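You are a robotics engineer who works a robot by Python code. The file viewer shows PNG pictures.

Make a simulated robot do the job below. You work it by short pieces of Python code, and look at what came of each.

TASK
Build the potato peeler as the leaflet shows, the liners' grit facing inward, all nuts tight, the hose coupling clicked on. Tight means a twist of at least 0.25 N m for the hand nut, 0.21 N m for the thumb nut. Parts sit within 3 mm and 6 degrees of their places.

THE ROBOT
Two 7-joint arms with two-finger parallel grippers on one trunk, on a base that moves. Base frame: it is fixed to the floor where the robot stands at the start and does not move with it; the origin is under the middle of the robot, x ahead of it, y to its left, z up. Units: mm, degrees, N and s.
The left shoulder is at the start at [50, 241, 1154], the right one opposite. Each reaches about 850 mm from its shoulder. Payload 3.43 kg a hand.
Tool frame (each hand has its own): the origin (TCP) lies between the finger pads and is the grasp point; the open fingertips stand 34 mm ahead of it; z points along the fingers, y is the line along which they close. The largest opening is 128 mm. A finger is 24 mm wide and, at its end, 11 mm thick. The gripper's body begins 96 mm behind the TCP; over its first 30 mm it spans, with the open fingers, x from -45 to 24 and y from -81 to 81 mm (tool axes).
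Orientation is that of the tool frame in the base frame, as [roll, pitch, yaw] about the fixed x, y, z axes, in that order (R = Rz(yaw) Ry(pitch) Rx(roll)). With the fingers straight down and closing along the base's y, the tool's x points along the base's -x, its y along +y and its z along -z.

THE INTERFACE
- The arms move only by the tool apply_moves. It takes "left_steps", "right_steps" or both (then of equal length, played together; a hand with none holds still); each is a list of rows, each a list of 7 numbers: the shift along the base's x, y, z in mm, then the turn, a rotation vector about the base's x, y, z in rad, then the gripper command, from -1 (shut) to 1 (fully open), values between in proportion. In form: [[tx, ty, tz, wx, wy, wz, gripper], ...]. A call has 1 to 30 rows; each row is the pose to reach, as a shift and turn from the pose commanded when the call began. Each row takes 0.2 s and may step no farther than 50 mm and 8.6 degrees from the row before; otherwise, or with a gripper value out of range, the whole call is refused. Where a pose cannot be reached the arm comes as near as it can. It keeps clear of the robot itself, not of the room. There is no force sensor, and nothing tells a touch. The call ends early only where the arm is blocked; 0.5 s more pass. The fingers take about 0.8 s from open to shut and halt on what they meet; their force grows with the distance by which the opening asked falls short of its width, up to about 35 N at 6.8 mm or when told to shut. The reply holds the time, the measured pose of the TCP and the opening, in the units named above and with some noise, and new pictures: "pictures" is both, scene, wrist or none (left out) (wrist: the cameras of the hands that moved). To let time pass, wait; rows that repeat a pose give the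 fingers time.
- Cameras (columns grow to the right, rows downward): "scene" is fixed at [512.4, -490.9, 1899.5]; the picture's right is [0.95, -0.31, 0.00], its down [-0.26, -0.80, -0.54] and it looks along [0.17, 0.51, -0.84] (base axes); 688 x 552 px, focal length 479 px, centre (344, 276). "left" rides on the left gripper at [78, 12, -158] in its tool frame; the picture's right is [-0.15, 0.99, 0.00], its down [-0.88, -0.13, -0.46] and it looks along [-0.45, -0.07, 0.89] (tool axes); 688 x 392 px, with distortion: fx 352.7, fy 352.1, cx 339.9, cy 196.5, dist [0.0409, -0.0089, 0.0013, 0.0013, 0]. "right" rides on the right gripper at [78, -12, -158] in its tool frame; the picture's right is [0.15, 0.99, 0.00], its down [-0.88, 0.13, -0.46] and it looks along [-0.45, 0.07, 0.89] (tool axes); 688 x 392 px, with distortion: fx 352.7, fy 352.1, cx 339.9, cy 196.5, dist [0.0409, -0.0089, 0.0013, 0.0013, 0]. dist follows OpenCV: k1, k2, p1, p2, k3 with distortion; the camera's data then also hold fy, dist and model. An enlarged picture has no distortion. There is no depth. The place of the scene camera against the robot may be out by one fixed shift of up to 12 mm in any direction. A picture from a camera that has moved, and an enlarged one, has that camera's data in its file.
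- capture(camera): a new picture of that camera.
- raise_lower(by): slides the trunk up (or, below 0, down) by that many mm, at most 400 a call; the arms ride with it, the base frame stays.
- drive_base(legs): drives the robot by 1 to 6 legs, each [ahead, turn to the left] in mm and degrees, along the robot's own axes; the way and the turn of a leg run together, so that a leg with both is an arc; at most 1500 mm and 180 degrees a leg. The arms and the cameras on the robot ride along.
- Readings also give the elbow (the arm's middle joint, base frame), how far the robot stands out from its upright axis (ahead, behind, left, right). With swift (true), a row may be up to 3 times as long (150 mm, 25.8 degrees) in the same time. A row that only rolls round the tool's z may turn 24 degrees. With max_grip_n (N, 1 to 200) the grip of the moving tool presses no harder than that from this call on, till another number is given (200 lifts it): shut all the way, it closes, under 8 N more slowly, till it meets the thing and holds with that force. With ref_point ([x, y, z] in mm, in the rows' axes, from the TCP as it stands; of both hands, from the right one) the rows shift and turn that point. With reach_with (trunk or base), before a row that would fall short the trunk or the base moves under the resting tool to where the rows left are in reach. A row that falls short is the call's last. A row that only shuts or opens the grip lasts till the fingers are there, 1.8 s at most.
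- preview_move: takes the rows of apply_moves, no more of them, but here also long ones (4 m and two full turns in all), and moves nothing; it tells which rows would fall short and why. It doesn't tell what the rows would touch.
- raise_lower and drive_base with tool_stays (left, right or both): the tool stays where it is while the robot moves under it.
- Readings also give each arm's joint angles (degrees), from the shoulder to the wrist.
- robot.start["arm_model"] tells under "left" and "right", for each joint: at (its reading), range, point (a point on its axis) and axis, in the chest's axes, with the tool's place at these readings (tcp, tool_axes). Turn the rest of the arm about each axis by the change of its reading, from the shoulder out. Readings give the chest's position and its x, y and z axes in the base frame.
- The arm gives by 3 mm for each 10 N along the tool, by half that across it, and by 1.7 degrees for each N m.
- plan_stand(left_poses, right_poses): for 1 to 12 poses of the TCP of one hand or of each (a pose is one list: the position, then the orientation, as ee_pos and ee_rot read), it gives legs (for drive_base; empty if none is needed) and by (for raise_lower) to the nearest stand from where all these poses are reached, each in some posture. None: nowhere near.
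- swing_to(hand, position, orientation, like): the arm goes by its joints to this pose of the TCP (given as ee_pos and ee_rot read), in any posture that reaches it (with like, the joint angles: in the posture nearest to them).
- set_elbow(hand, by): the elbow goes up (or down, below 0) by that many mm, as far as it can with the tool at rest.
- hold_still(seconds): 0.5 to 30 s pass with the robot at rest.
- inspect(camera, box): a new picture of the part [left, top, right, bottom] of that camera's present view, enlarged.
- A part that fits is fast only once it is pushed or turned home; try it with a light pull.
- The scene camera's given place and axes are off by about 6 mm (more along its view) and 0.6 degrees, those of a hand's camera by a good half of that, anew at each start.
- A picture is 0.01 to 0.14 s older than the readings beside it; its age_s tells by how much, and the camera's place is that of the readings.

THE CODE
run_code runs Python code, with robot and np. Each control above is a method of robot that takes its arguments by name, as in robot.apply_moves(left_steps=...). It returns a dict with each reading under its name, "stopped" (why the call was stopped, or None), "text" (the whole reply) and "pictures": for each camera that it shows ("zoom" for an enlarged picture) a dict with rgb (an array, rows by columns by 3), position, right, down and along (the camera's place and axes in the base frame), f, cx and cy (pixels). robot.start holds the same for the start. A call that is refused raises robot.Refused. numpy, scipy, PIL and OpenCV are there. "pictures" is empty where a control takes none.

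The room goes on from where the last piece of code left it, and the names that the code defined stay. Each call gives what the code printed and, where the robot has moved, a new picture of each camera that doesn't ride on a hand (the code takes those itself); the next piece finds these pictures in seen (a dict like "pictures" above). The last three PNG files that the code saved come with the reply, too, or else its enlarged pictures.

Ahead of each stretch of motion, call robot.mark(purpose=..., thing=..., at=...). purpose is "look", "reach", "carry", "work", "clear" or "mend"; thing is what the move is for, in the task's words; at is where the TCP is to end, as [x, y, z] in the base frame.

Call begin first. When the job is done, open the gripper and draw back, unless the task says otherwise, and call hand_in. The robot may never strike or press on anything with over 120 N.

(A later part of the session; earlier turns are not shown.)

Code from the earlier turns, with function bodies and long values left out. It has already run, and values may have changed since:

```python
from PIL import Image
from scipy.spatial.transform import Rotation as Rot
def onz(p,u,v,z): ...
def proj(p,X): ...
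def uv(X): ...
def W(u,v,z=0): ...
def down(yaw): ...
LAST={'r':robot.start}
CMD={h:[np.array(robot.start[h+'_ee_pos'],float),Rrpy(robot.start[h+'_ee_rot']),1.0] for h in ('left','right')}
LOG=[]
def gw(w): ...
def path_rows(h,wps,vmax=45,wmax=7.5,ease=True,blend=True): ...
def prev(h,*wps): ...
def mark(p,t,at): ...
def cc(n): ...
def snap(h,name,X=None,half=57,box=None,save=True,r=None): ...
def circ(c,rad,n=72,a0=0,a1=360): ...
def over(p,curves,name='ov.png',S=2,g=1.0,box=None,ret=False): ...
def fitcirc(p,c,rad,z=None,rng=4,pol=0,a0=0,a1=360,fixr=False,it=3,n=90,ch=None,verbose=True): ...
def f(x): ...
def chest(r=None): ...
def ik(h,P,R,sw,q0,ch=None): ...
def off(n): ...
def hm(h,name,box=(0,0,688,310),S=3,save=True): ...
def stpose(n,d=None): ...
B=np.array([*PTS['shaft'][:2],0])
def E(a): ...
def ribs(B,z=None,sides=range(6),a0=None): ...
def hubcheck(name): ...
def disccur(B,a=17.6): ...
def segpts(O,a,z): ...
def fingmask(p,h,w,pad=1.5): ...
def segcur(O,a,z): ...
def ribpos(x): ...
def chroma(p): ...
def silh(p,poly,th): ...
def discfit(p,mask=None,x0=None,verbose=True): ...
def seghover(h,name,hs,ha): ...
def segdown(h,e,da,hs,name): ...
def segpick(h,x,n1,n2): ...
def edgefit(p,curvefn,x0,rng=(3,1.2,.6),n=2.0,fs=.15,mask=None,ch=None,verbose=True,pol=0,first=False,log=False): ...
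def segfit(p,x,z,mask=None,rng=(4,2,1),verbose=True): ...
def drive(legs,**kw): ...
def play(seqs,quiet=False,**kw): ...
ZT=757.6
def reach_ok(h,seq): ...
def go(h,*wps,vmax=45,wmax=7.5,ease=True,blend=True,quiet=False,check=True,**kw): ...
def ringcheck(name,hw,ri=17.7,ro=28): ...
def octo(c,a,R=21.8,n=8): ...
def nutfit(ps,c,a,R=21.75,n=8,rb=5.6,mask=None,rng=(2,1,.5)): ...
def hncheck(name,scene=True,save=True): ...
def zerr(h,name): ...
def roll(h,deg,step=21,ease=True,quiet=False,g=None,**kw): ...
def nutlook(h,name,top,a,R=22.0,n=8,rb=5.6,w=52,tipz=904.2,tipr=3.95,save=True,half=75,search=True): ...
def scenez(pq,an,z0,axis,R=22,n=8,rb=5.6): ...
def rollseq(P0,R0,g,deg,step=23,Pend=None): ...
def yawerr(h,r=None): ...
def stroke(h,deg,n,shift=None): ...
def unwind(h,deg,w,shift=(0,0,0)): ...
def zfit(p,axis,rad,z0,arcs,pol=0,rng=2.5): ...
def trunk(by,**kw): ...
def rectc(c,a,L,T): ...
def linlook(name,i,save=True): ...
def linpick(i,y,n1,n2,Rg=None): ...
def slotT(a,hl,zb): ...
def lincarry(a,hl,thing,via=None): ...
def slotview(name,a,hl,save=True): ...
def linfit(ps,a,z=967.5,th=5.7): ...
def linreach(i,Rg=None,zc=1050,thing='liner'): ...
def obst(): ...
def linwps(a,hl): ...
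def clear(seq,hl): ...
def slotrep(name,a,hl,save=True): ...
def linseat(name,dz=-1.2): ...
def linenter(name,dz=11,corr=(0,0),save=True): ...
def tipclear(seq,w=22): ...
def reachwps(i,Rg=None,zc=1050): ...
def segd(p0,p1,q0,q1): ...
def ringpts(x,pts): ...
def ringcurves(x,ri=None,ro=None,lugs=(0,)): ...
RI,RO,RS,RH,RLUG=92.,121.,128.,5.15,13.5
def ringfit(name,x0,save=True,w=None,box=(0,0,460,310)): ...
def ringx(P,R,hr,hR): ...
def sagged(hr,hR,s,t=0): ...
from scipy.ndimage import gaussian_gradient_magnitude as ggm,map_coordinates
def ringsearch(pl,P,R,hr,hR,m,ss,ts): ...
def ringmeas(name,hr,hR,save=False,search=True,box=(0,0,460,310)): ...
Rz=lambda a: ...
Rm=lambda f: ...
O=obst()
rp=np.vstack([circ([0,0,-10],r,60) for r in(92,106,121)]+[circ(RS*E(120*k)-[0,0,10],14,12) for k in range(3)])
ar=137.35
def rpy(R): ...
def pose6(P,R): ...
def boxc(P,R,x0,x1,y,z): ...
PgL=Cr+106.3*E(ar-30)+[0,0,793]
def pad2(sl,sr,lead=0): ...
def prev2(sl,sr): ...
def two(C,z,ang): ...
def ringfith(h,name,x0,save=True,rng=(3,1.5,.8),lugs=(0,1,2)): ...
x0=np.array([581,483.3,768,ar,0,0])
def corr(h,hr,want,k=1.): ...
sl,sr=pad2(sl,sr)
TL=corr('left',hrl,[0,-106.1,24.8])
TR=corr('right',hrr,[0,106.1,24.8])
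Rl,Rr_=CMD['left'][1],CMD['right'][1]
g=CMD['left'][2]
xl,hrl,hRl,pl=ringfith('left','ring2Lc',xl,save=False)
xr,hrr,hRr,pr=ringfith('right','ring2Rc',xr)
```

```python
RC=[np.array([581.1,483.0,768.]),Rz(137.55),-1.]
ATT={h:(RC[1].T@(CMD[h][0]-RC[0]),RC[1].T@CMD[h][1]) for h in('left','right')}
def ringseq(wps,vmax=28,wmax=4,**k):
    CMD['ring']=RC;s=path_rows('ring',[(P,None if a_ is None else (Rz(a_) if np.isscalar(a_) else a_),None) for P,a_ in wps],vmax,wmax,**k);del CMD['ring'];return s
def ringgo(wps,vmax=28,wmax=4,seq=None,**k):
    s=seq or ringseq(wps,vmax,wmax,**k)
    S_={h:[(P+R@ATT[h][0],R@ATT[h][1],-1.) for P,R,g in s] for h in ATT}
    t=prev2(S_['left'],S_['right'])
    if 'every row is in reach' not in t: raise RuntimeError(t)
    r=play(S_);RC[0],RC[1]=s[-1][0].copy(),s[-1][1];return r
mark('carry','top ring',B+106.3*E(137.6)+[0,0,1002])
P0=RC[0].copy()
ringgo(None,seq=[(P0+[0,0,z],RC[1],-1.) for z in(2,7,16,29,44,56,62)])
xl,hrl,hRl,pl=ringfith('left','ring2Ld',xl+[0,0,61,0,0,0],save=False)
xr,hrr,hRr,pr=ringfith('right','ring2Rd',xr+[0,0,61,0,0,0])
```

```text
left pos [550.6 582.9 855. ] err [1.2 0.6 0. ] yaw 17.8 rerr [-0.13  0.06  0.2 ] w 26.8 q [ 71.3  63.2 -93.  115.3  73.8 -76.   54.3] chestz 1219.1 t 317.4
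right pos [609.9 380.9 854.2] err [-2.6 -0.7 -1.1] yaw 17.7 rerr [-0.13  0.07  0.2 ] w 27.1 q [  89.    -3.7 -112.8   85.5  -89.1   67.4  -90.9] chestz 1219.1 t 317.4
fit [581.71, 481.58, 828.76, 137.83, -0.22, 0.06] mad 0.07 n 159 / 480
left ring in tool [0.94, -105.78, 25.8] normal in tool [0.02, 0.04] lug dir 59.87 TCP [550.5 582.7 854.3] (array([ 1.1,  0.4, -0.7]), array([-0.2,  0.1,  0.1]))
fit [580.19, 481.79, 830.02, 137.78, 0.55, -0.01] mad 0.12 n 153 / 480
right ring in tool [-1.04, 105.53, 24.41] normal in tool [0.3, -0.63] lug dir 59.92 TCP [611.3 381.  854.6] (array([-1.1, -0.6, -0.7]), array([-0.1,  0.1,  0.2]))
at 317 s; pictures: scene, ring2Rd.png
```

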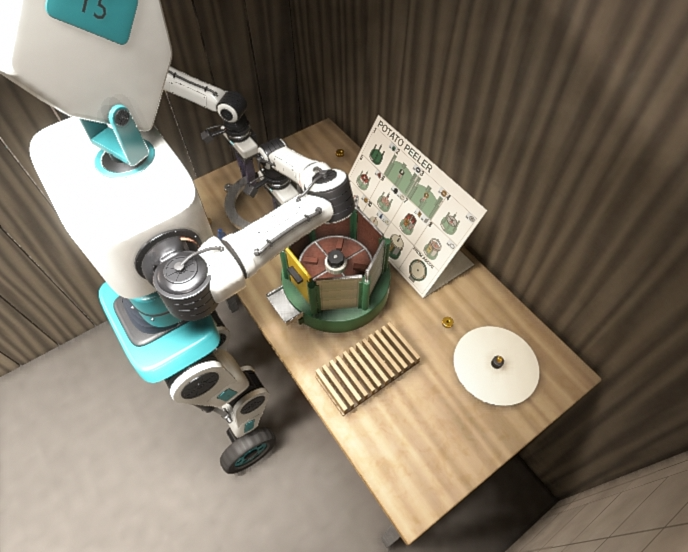

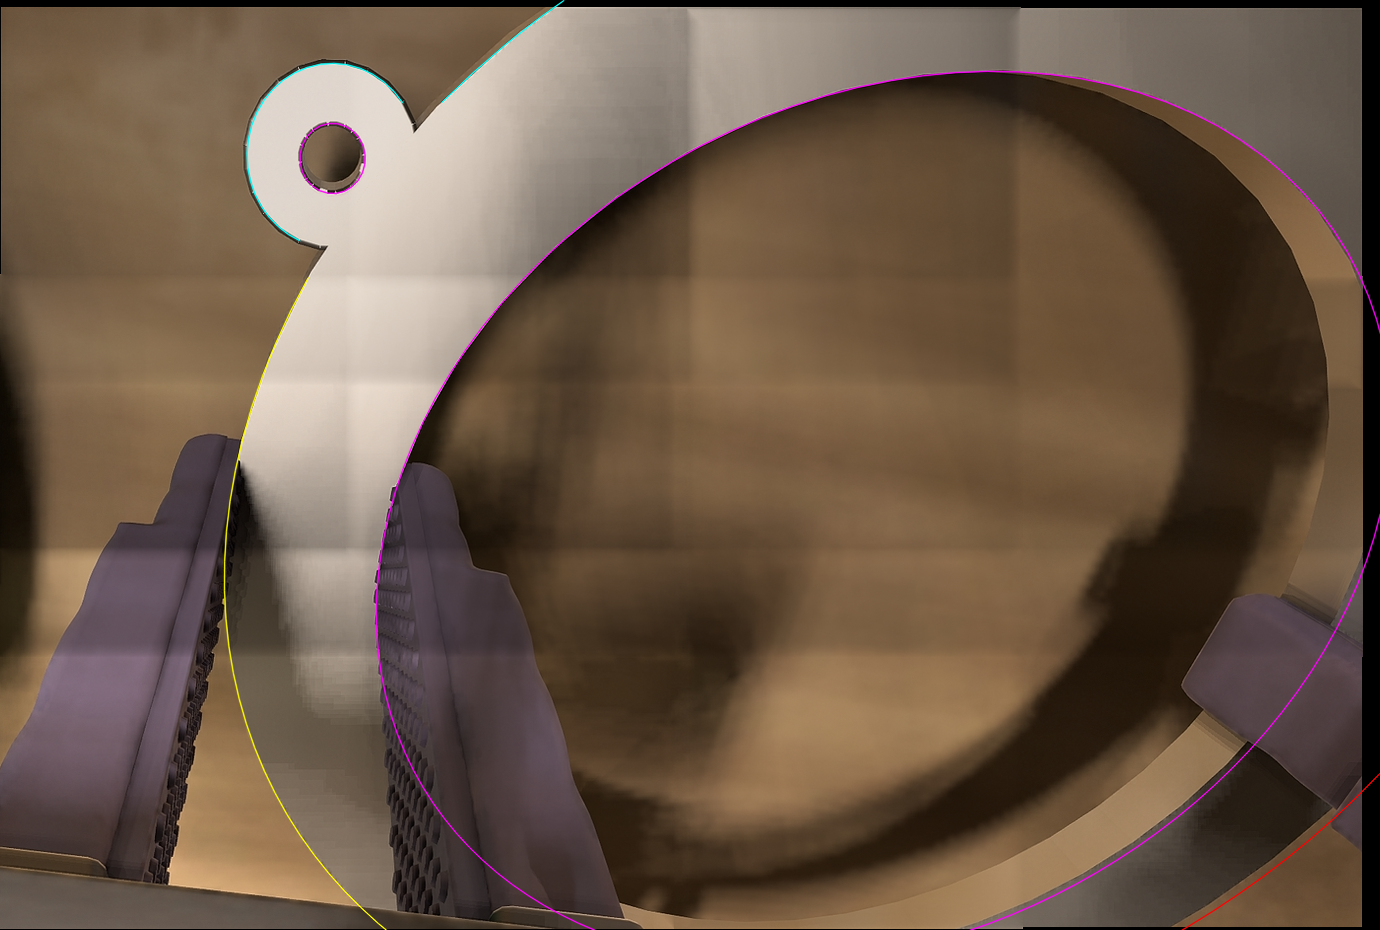

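```python
P0=RC[0].copy();d=B-P0;d[2]=0;a0=137.55;a1=167.6
Hh=B+[0,0,1016]
at=lambda f,z:np.array([*(P0+d*f)[:2],z])
wps=[(at(0,880),a0),(at(.02,965),a0+1),(at(.12,1018),a0+5),(at(.5,1027),a0+18),(at(.94,1022),a1),(Hh,a1)]
s=ringseq(wps,27,3.2)
# soften the start and the stop
s=[(P0+(s[0][0]-P0)*.35,RC[1],-1.)]+s
best={}
for i,(P,R,g) in enumerate(s):
    pts=P+rp@R.T
    for c,z,r,n in O:
        dd=np.hypot(np.maximum(np.linalg.norm(pts[:,:2]-c,axis=1)-r,0),np.maximum(pts[:,2]-z,0)).min()
        if dd<best.get(n,(99,))[0]: best[n]=(round(float(dd),1),i)
print(len(s),{k:v for k,v in best.items() if v[0]<30})
if min(v[0] for v in best.values())>8:
    ringgo(None,seq=s)
    def studview(h,name,k,half=45):
        X=B+RS*E(167.6+120*k)+[0,0,1000];return snap(h,name,X,half=half,save=True)
    pL=studview('left','rs_L',0);pR=studview('right','rs_R',1)
```

```text
21 {'stud2': (9.1, 20), 'stud0': (9.1, 20), 'stud4': (9.1, 20)}
left pos [ 624.2  247.3 1042.1] err [0.4 0.4 1.1] yaw 47.8 rerr [0.55 0.31 0.15] w 26.8 q [ 96.    3.6 -85.6  97.9  96.8 -94.3 125. ] chestz 1221.1 t 322.1
right pos [ 778.3  104.  1039.6] err [-0.6 -0.7 -1.7] yaw 47.9 rerr [0.63 0.24 0.35] w 27.1 q [ 104.9   50.4  -99.4  103.   -80.    89.5 -158.4] chestz 1221.1 t 322.1
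at 322 s; pictures: scene, rs_L.png, rs_R.png
```

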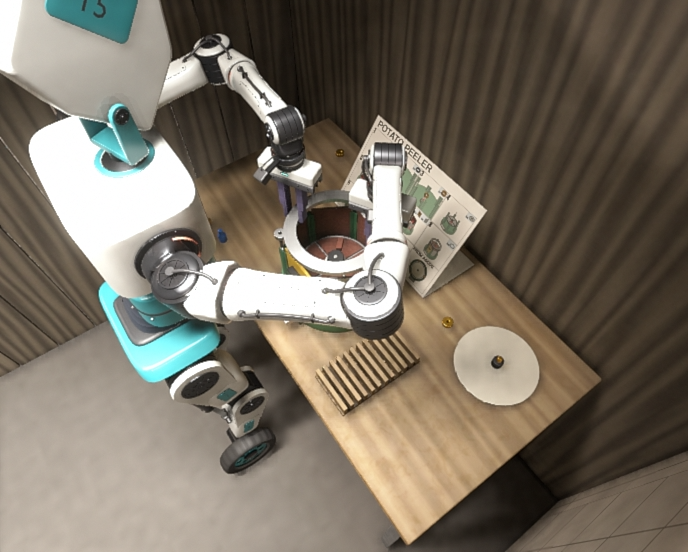

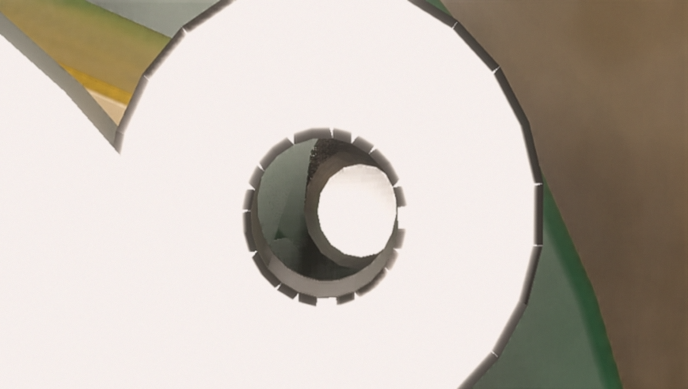

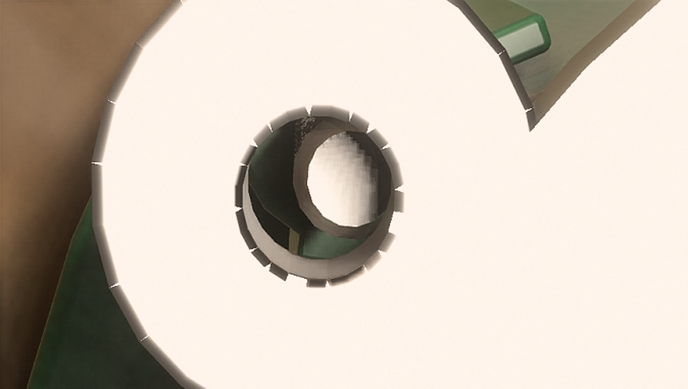

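```python
HR={'left':(hrl.copy(),hRl.copy()),'right':(np.array([-.96,105.55,24.97]),hRr.copy())}
HR['right']=(HR['right'][0],np.array([E(59.92),-E(149.92),[0,0,-1]]).T)
def lugoff(h,name,k,guess,zs=997.3):
    p=cc(name);P,R=stpose(name);hr_,hR_=HR[h]
    c0=P+R@(hr_+hR_@(RS*E(120*k)));n=R@hR_[:,2]
    c,r=fitcirc(p,c0,RH,rng=.8,pol=1,verbose=False)
    cb=c-10*n
    s0=onz(p,*guess,zs) if len(guess)==2 else np.array(guess)
    s,rs=fitcirc(p,s0,3.1,rng=.5,pol=-1,verbose=False)
    print(h,'hole',np.round(c,2),'r %.2f'%r,'model dev',np.round(c-c0,2),'stud',np.round(s,2),'r %.2f'%rs,'stud-hole',np.round(s-cb,2).tolist())
    return s-cb,over(p,[circ(c,r),circ(cb,4.7),circ(s,rs)],S=1,ret=True),s
oL,i1,sL=lugoff('left','rs_L',0,(362,210));oR,i2,sR=lugoff('right','rs_R',1,(350,178))
Image.fromarray(np.hstack([i1,i2])).save('rs.png')
def solve2(oL,oR):
    A=[];b=[]
    for o,k in((oL,0),(oR,1)):
        t=RS*E(167.6+120*k+90)*np.pi/180;A+=[[1,0,t[0]],[0,1,t[1]]];b+=[o[0],o[1]]
    s=np.linalg.lstsq(np.array(A),np.array(b),rcond=None);print('shift,turn',s[0].round(2).tolist(),'res',np.sqrt(s[1]));return s[0]
sol=solve2(oL,oR)
```

```text
left hole [ 576.5  202.9 1015.7] r 5.16 model dev [-0.2  0.1  0. ] stud [575.6 205.3 997.3] r 2.90 stud-hole [-0.79, 2.35, -8.43]
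right hole [ 740.5   53.4 1014.3] r 5.15 model dev [-0.  -0.1  0. ] stud [738.8  55.  997.3] r 2.90 stud-hole [-1.58, 1.5, -7.03]
shift,turn [-0.94, 1.7, -0.3] res [0.]
at 322 s; pictures: rs.png
```

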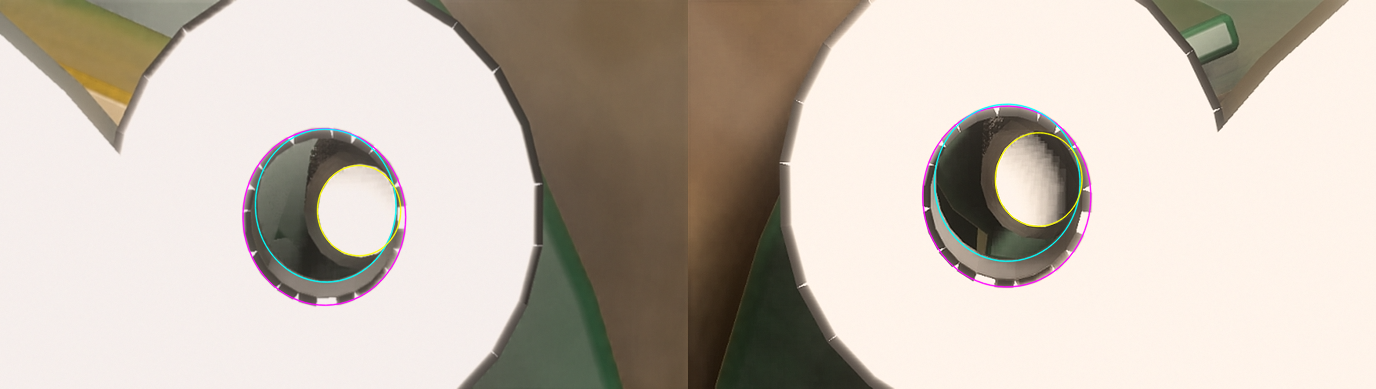

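```python
Rn=Rot.from_rotvec(np.radians([-.4,-.2,sol[2]])).as_matrix()@RC[1]
ringgo([(RC[0]+[sol[0],sol[1],-4.5],Rn)])
def look2(n):
    global oL,oR,sL,sR
    studview('left','rs_L'+n,0);studview('right','rs_R'+n,1)
    out=[]
    for h,nm,k,s in(('left','rs_L'+n,0,sL),('right','rs_R'+n,1,sR)):
        p=cc(nm);G=ggm(np.log(p['rgb'].astype(float).mean(2)+12),2.0);best=None
        for dx in np.arange(-2,2.1,.25):
            for dy in np.arange(-2,2.1,.25):
                c=s+[dx,dy,0];q=proj(p,circ(c,2.9,24));sc=np.sqrt(map_coordinates(G,[q[:,1],q[:,0]],order=1)).sum()
                if best is None or sc>best[0]: best=(sc,c)
        out.append(lugoff(h,nm,k,best[1]))
    oL,oR=out[0][0],out[1][0]
    Image.fromarray(np.hstack([out[0][1],out[1][1]])).save('rs.png');return solve2(oL,oR)
sol=look2('2')
```

```text
left pos [ 623.7  249.5 1036.8] err [0.5 0.4 1.1] yaw 47.6 rerr [0.33 0.27 0.25] w 26.8 q [ 95.3   4.4 -85.8  99.   96.1 -93.5 124.9] chestz 1221.1 t 322.8
right pos [ 778.2  105.3 1035.3] err [ 0.7 -0.9 -2.3] yaw 47.6 rerr [0.47 0.27 0.35] w 27.1 q [ 104.6   50.   -99.7  103.4  -80.5   89.4 -157.5] chestz 1221.1 t 322.8
left hole [ 575.6  204.1 1011.1] r 5.16 model dev [-0.2  0.1  0. ] stud [575.8 205.  997.3] r 2.97 stud-hole [0.24, 0.96, -3.76]
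right hole [ 739.2   55.  1010.5] r 5.15 model dev [-0.1 -0.1  0. ] stud [739.   55.5 997.3] r 2.96 stud-hole [-0.11, 0.55, -3.23]
shift,turn [0.18, 0.65, -0.14] res [0.]
at 323 s; pictures: scene, rs_L2.png, rs_R2.png, rs.png
```

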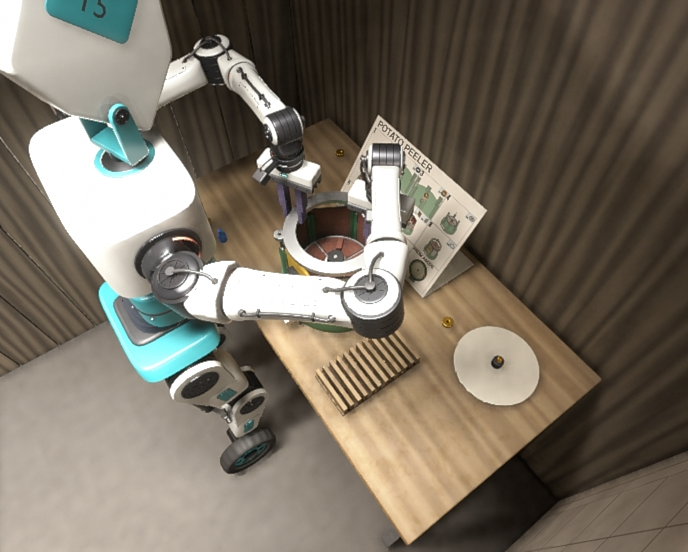

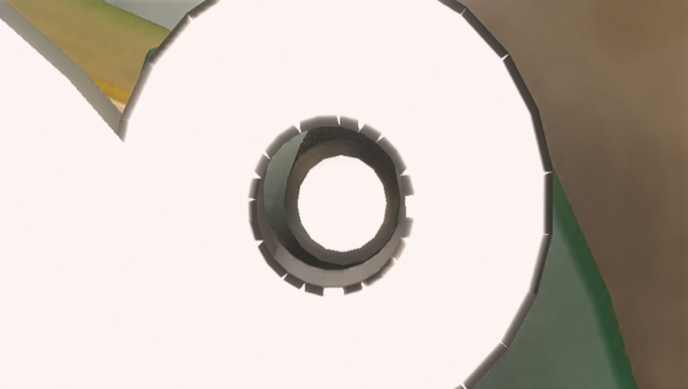

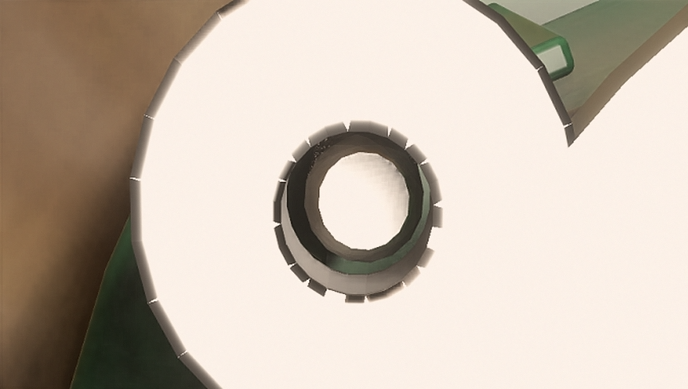

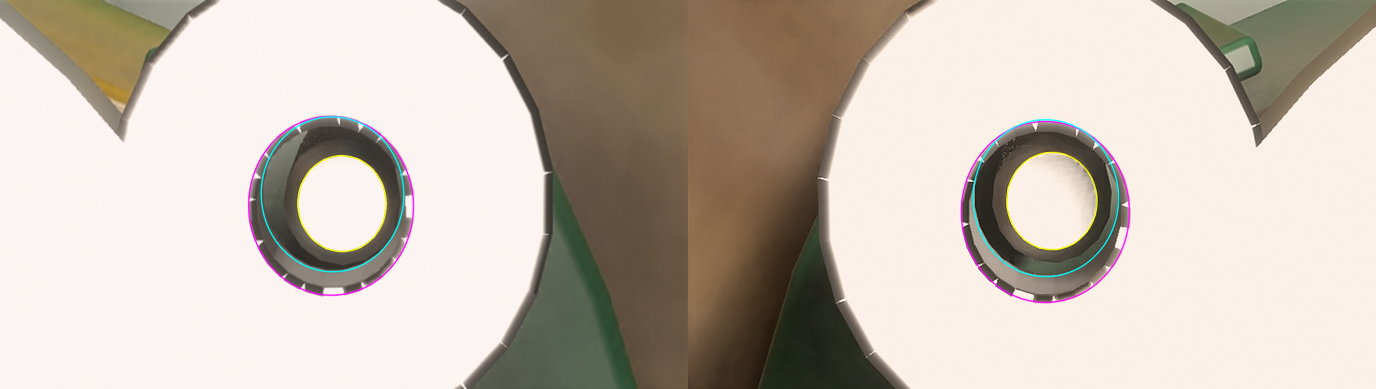

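```python
Rn=Rz(sol[2])@RC[1];P0=RC[0]+[sol[0],sol[1],0]
ringgo(None,seq=[(P0-[0,0,z],Rn,-1.) for z in(1,3,5.5,8,10)])
sol=look2('3')
xl,hrl2,hRl2,pl=ringfith('left','ring2Le',np.array([*(RC[0]),167.6,0,0]),save=False)
pq=snap('scene','ring_s',B+[0,0,1000],half=70,save=True)
```

```text
left pos [ 623.9  248.1 1027.8] err [ 0.4 -1.9  2.1] yaw 47.3 rerr [-0.03  0.32  0.09] w 26.8 q [ 94.4   4.6 -86.6  99.2  95.  -92.7 124.4] chestz 1221.1 t 324.0
right pos [ 777.3  104.9 1027.3] err [-0.2 -1.8 -0.3] yaw 47.3 rerr [0.26 0.19 0.19] w 27.1 q [ 103.7   50.1 -100.1  103.7  -81.4   88.5 -156.9] chestz 1221.1 t 324.0
left hole [ 576.   204.7 1002.1] r 5.17 model dev [-0.2  0.1  0. ] stud [575.8 204.5 997.3] r 2.97 stud-hole [-0.2, -0.15, 5.15]
right hole [ 738.1   55.  1002.3] r 5.14 model dev [-0.  -0.1  0. ] stud [738.7  55.6 997.3] r 2.97 stud-hole [0.61, 0.63, 4.99]
shift,turn [-0.04, 0.46, 0.29] res [0.1]
fit [701.07, 176.61, 1001.79, 167.33, -0.2, 0.2] mad 0.07 n 160 / 480
left ring in tool [0.98, -105.76, 26.26] normal in tool [0.01, -0.19] lug dir 59.91 TCP [ 624.1  249.3 1027.7] (array([ 0.6, -0.7,  2. ]), array([0.1, 0.3, 0. ]))
at 324 s; pictures: scene, rs_R3.png, rs.png, ring_s.png
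```

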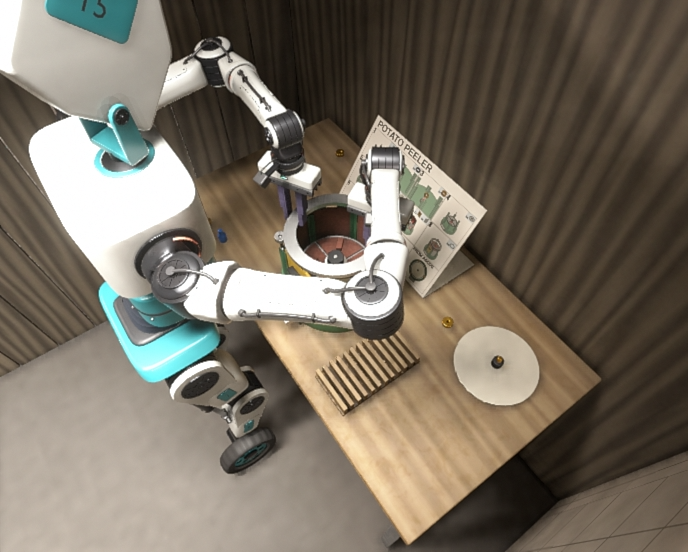

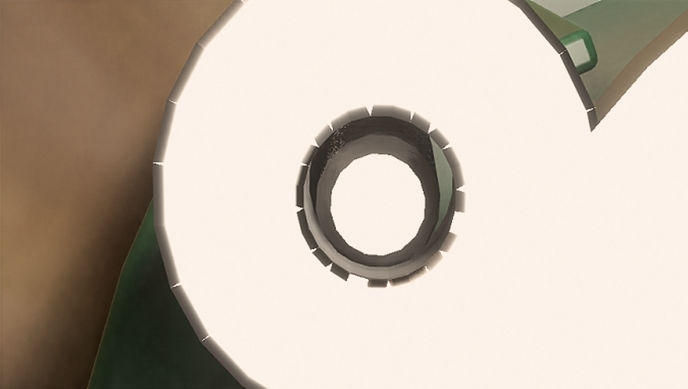

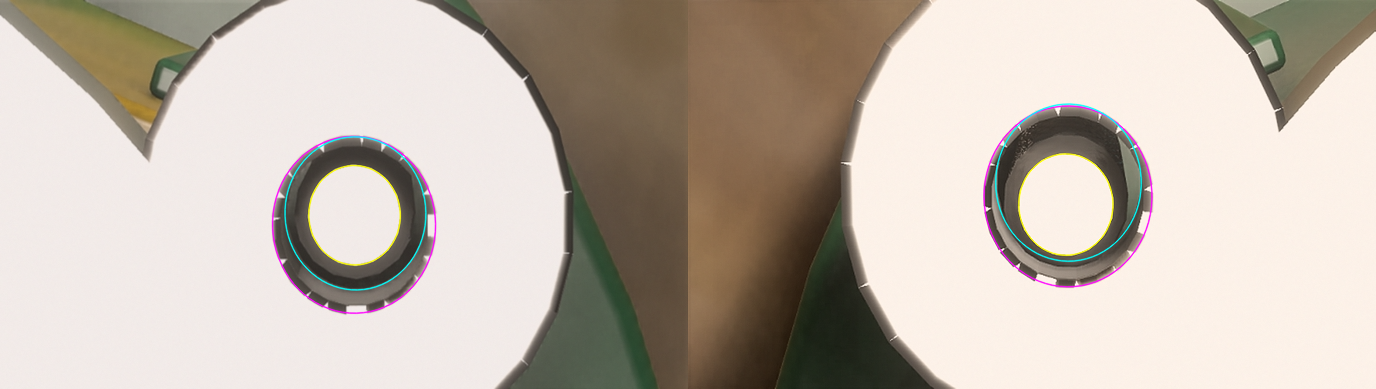

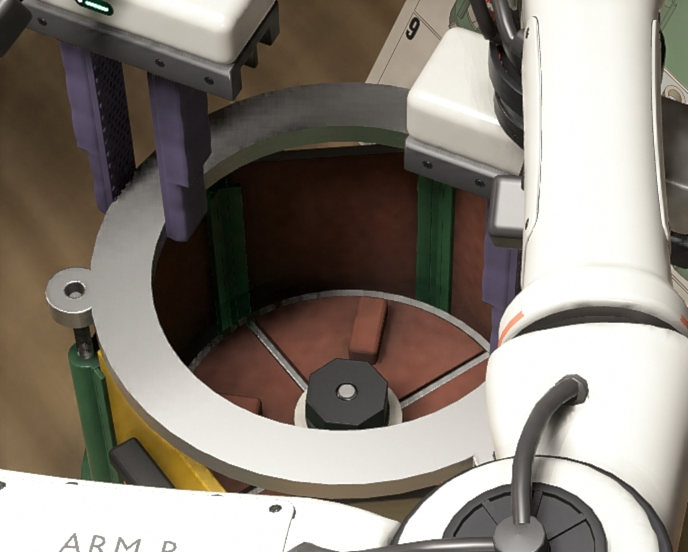

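```python
Rn=Rz(.1)@RC[1];P0=RC[0].copy()
ringgo(None,seq=[(P0-[0,0,z],Rn,-1.) for z in(3,8,14,19,23,25.5)])
xl,hrl2,hRl2,pl=ringfith('left','ring2Lf',np.array([701,176.6,976.5,167.5,0,0]),save=True)
xr,hrr2,hRr2,pr=ringfith('right','ring2Rf',xl,save=False)
```

```text
left pos [ 623.2  251.9 1003.9] err [-0.2  2.1  3.7] yaw 47.4 rerr [0.19 0.12 0.09] w 26.8 q [ 92.5   4.8 -89.4  99.7  92.6 -90.2 124.7] chestz 1223.2 t 325.5
right pos [ 778.4  106.3 1003.9] err [ 0.8 -0.5  1.8] yaw 47.4 rerr [0.33 0.13 0.19] w 27.1 q [ 101.    49.9 -101.1  103.9  -83.9   85.7 -156.8] chestz 1223.2 t 325.5
fit [701.47, 178.96, 978.23, 167.5, -0.08, 0.06] mad 0.07 n 160 / 480
left ring in tool [1.02, -105.74, 26.16] normal in tool [0.01, -0.17] lug dir 59.94 TCP [ 624.2  251.3 1004.1] (array([0.8, 1.5, 3.8]), array([0.2, 0.1, 0.1]))
fit [700.98, 178.3, 979.67, 167.41, 0.03, 0.16] mad 0.09 n 159 / 480
right ring in tool [-1.12, 105.5, 24.77] normal in tool [-0.13, -0.24] lug dir 60.02 TCP [ 777.9  106.1 1004.6] (array([ 0.3, -0.7,  2.5]), array([0.4, 0.1, 0.2]))
at 326 s; pictures: scene, ring2Lf.png
```

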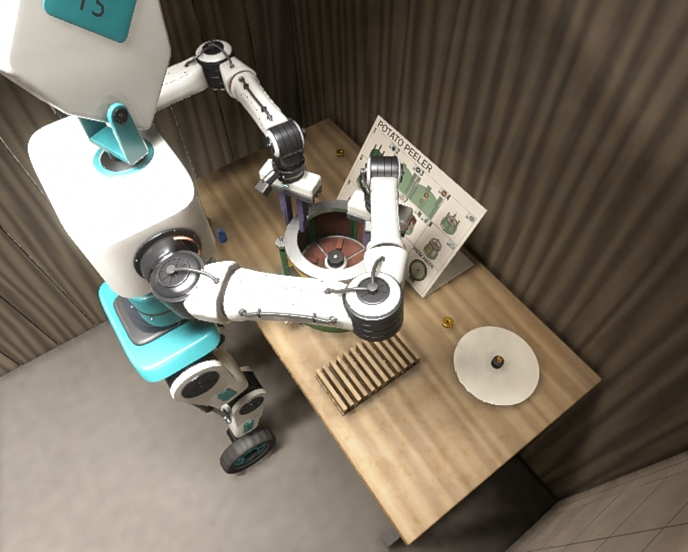

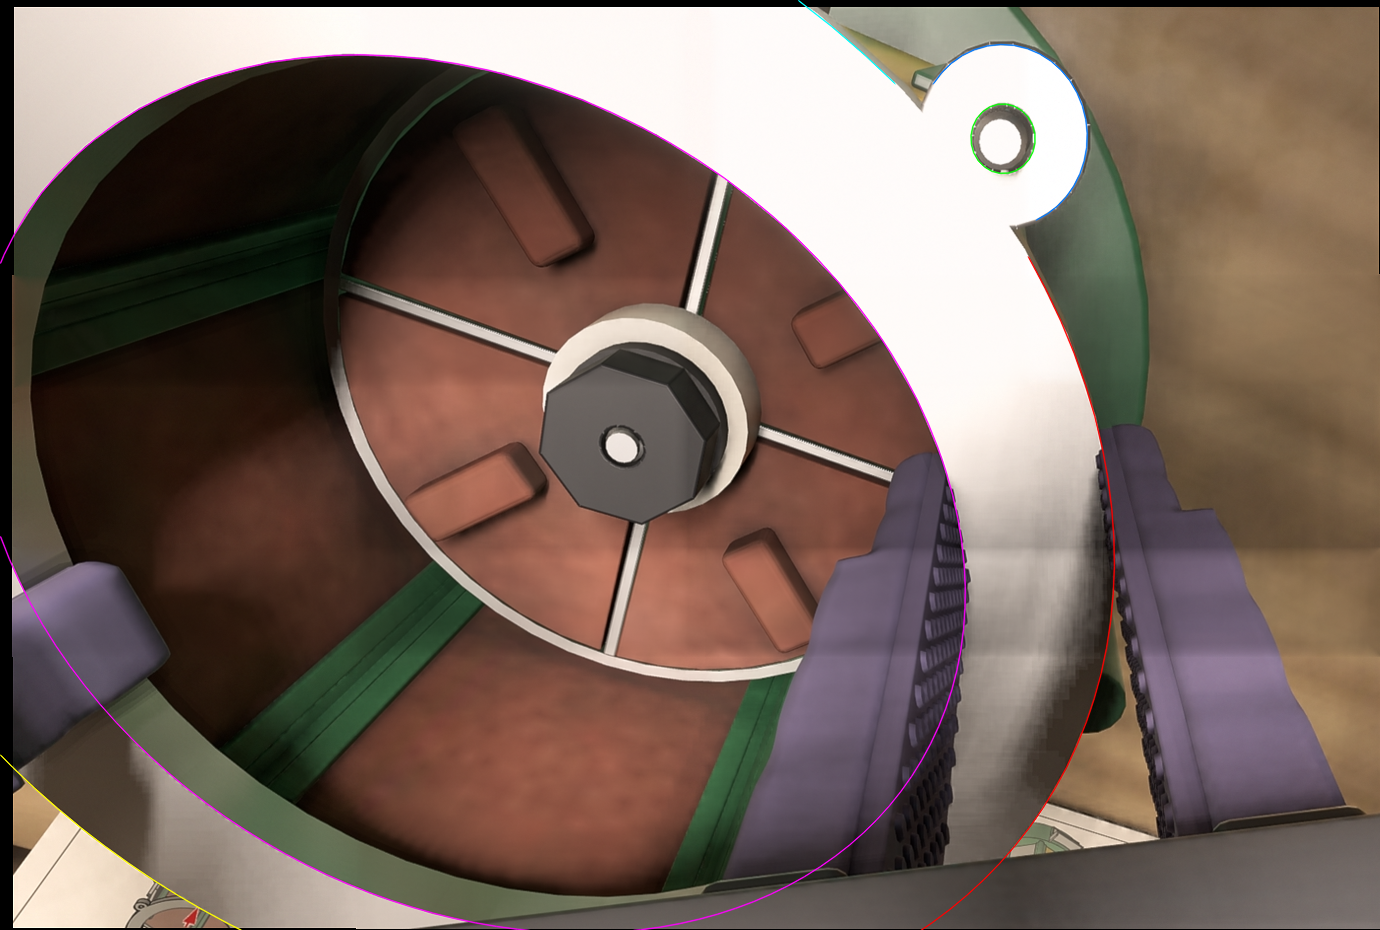

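```python
mark('clear','top ring',CMD['left'][0]+[0,0,60])
play({h:[(CMD[h][0]+[0,0,1.5],CMD[h][1],gw(45))] for h in('left','right')})
xl,_,_,pl=ringfith('left','ring2Lg',xl,save=False)
xr,_,_,pr=ringfith('right','ring2Rg',xr,save=False)
last=None
for t,c,r in LOG:
    if 'chest position' not in r: continue
    cp_=np.array(r['chest position']);hd=np.degrees(np.arctan2(r['chest axes'][0][1],r['chest axes'][0][0]))
    k=(round(uv(cp_)[0]/12),round(hd/4),round(cp_[2]/25))
    if k!=last: print(t,uv(cp_).round(),'phi %.1f'%(hd-17),cp_[2]);last=k
pq=snap('scene','nut2s',np.array([870,668,770.]),half=30,save=True)
```

```text
left pos [ 624.   252.  1000.6] err [ 0.6  2.2 -1.1] yaw 47.4 rerr [0.19 0.12 0.09] w 45.0 q [ 92.3   4.8 -89.6  99.8  92.4 -90.  124.8] chestz 1222.8 t 326.5
right pos [ 778.1  106.2 1003.4] err [ 0.5 -0.6 -0.2] yaw 47.5 rerr [-0.17  0.18  0.29] w 45.0 q [ 101.1   49.6 -101.2  103.8  -83.8   86.1 -156.7] chestz 1222.8 t 326.5
fit [701.89, 179.1, 978.56, 167.48, -0.02, 0.07] mad 0.07 n 184 / 480
left ring in tool [0.85, -105.85, 23.05] normal in tool [0.06, -0.2] lug dir 59.93 TCP [ 624.5  251.4 1001.3] (array([ 1.1,  1.6, -0.4]), array([0.2, 0.2, 0.1]))
fit [701.23, 178.53, 979.25, 167.52, 0.04, 0.1] mad 0.08 n 195 / 480
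right ring in tool [-1.65, 105.45, 23.94] normal in tool [0.35, -0.44] lug dir 60.00 TCP [ 777.9  106.3 1003.8] (array([ 0.3, -0.5,  0.2]), array([-0.1,  0.2,  0.3]))
1.3 [0. 0.] phi -17.0 1154.4
11.8 [315. 108.] phi -22.5 1151.3
101.6 [315. 108.] phi 17.1 1150.5
136.1 [315. 107.] phi -9.7 1153.0
213.5 [316. 108.] phi -9.8 1222.4
307.9 [316. 108.] phi 0.6 1219.6
at 326 s; pictures: scene, nut2s.png
```

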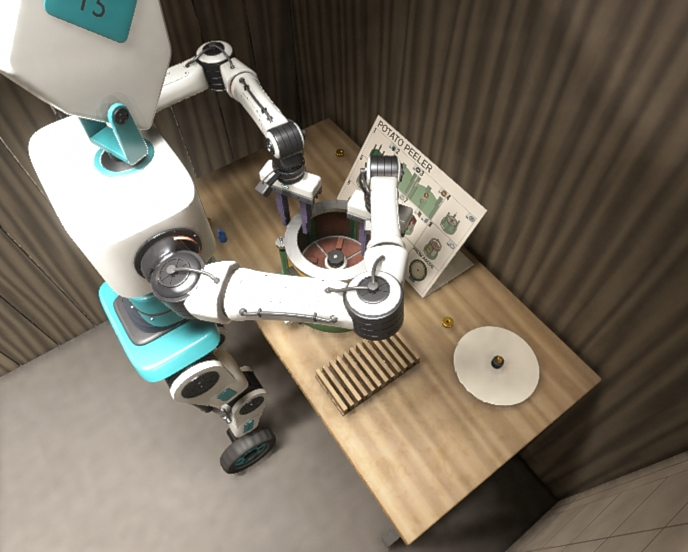

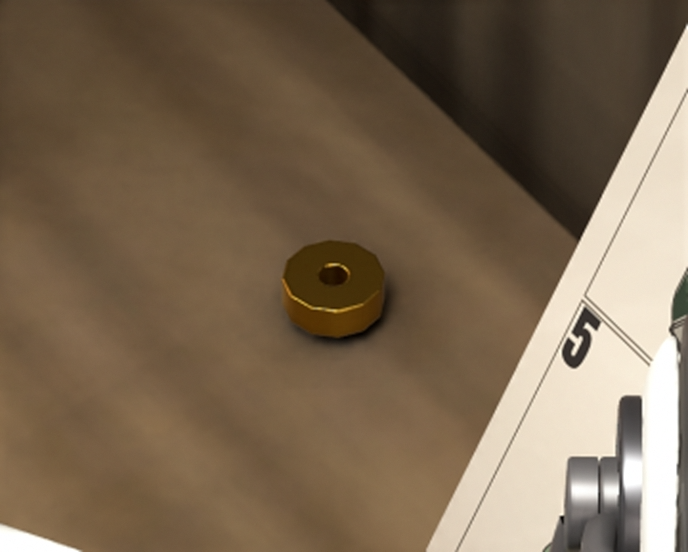

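```python
pq=cc('nut2s')
c=onz(pq,334,274,772.8)
xn=edgefit(pq,lambda x:[octo([x[0],x[1],772.8],x[2],x[3],12),circ([x[0],x[1],772.8],x[4],16)],[c[0],c[1],10,15,4.5],rng=(1.5,.8,.5),n=1,log=True)
print(uv(c),[uv(onz(pq,*q,ZT)).round() for q in[(330,0),(450,115),(575,235)]])
over(pq,[octo([xn[0],xn[1],772.8],xn[2],xn[3],12),circ([xn[0],xn[1],772.8],xn[4]),octo([xn[0],xn[1],ZT],xn[2],xn[3],12)],S=3,box=(230,190,440,380),name='nut2s.png')
pw=snap('scene','wall',np.array([900,600,800.]),half=80,save=False)
over(pw,[np.array([W(u,v,ZT) for v in(100,784)]) for u in(1097,1110,1130)],S=2,g=.7,name='wall.png')
```

```text
fit [865.83, 666.69, 16.89, 14.36, 4.43] mad 0.10 n 92 / 100
[1023.2  384.3] [array([1099.,  497.]), array([1100.,  434.]), array([1100.,  371.])]
at 326 s; pictures: nut2s.png, wall.png
```

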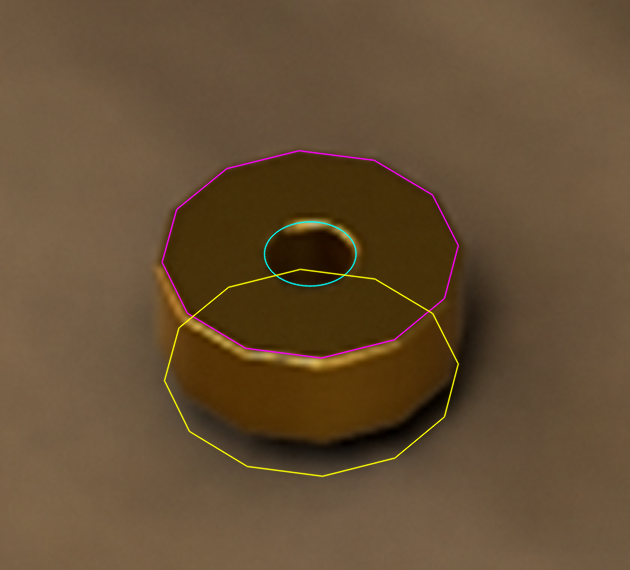

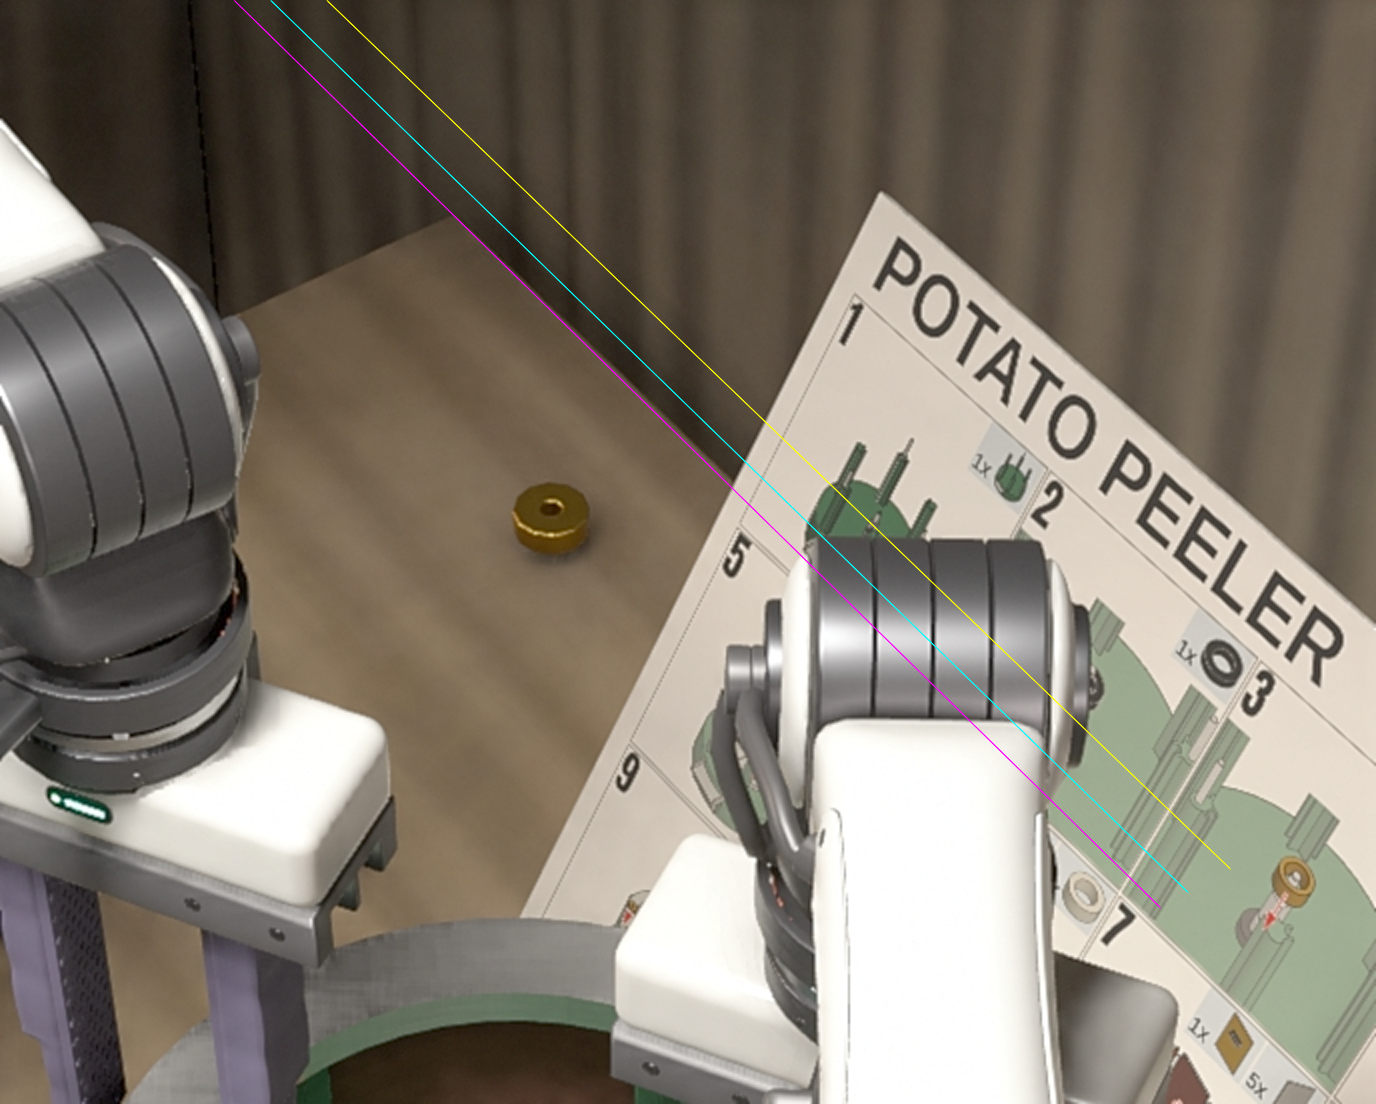

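```python
N2=np.array([xn[0],xn[1],772.8]);cp,cR=chest();dh=-23
Pa=N2*[1,1,0]-10*E(17)+[0,0,950]
Pb=cp*[1,1,0]+Rz(-dh)@(Pa-cp*[1,1,0]);print(Pb,uv(Pb))
P0l=CMD['left'][0];P0r=CMD['right'][0];d=Pb-P0l;d[2]=0
wl=[(P0l+[0,0,25],None,None),(P0l+d*.06+[0,0,50],None,None),(P0l+d*.4+[0,0,40],None,None),(Pb,31.9-dh,46)]
sl=path_rows('left',wl,45);sr=path_rows('right',[(P0r+[0,0,25],None,None),(P0r+[-5,-12,70],None,None)],25)
sl,sr=pad2(sl,sr);print(tipclear(sl,45),tipclear(sr,45),prev2(sl,sr))
q=np.array(LAST['r']['left_joint angles'])
for cz,P,yw in[(1222,Pa,31.9),(1130,Pa-[0,0,92],31.9),(1130,N2+[0,0,21],31.9),(1130,B+RS*E(47.6)+[0,0,1070],100),(1130,B+RS*E(47.6)+[0,0,1014],100),(1150,N2+[0,0,21],31.9)]:
    q,e,s=ik('left',P,down(yw),90,q,(np.array([*cp[:2],cz]),Rz(17.6+dh)));print(cz,np.round(q),round(e,1),round(s))
```

```text
[626.3 855.6 950. ] [849.1 635.1]
{} {'liner': (20.5, 0)} every row is in reach
1222 [ 84.  55. -87.  52.  88. -87.  34.] 0.0 90
1130 [ 84.  55. -87.  52.  88. -87.  34.] 0.0 90
1130 [ 76.  50. -82.  42.  86. -81.  29.] 0.0 90
1130 [ 108.   24.  -85.   76.  103. -106.  160.] 0.0 90
1130 [ 102.   26.  -86.   82.  100. -101.  162.] 0.0 90
1150 [ 73.  49. -81.  40.  86. -79.  28.] 0.0 90
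at 326 s; pictures: scene
```

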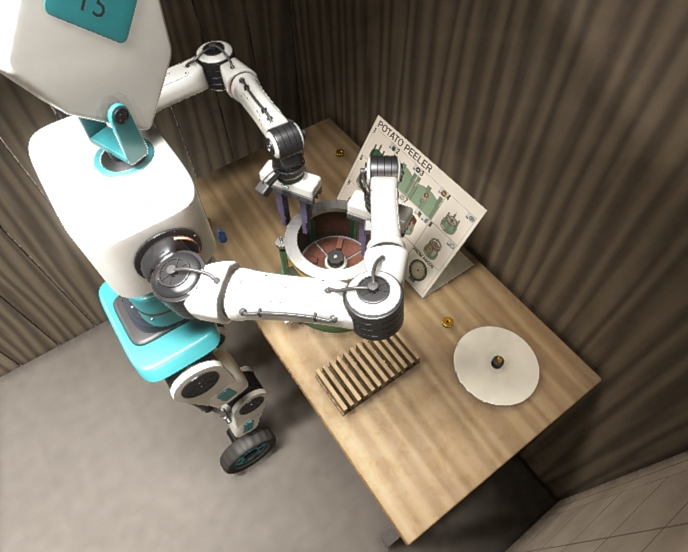

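```python
mark('clear','top ring',Pb)
play({'left':sl,'right':sr})
mark('reach','thumb nut',N2+[0,0,21])
r=drive([[0,dh]])
pq=snap('scene','ringon',B+[0,0,980],half=62,save=False)
xs=edgefit(pq,lambda x:ringcurves([x[0],x[1],978,x[2],0,0],lugs=(0,1,2)),[701,177,167.6],rng=(2,1),n=3)
over(pq,ringcurves([xs[0],xs[1],978,xs[2],0,0],lugs=(0,1,2))+[circ(B+RS*E(167.6+120*k)+[0,0,997.3],3) for k in range(3)],S=2,name='ringon.png')
prev('left',(N2+[0,0,70],31.9,None),(N2+[0,0,19],None,None))
```

```text
left pos [625.8 856.5 949.6] err [-0.5  0.9 -0.4] yaw 54.7 rerr [-0.3   0.09 -0.2 ] w 45.0 q [ 85.3  55.3 -88.4  51.6  89.5 -86.6  33.4] chestz 1218.7 t 330.2
right pos [ 772.8   93.7 1074.7] err [ 0.2 -1.1  1.1] yaw 47.5 rerr [-0.01 -0.1   0.29] w 45.0 q [ 109.9   51.3  -99.   103.9  -76.7   93.7 -158. ] chestz 1218.7 t 330.2
t: 331.9
left_ee_pos: [853.1, 669.4, 949.0]
left_ee_rot: [179.9, 0.0, -147.7]
left_width: 45.0
left_joint angles: [85.4, 55.4, -88.4, 51.8, 89.3, -86.6, 33.6]
left_elbow: [554.5, 659.8, 1204.0]
right_ee_pos: [695.3, -90.0, 1074.4]
right_ee_rot: [-179.6, -0.3, -155.6]
right_width: 45.0
right_joint angles: [109.9, 51.2, -99.0, 103.8, -76.7, 93.8, -157.4]
right_elbow: [475.6, -296.4, 1288.1]
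trunk travel left (down, up): [-390.0, 11.0]
robot x, y, heading: [270.3, 196.4, -4.9]
stands out: [598.0, 280.0, 590.0, 535.0]
chest position: [270.3, 195.5, 1218.9]
chest axes: [[0.9961, -0.0878, 0.0001], [0.0878, 0.9961, -0.0006], [0.0, 0.0006, 1.0]]
robot uv [315.6 107.9]
fit [701.95, 178.77, 167.54] mad 0.21 n 421 / 480
every row is in reach
at 332 s; pictures: scene, ringon.png
```

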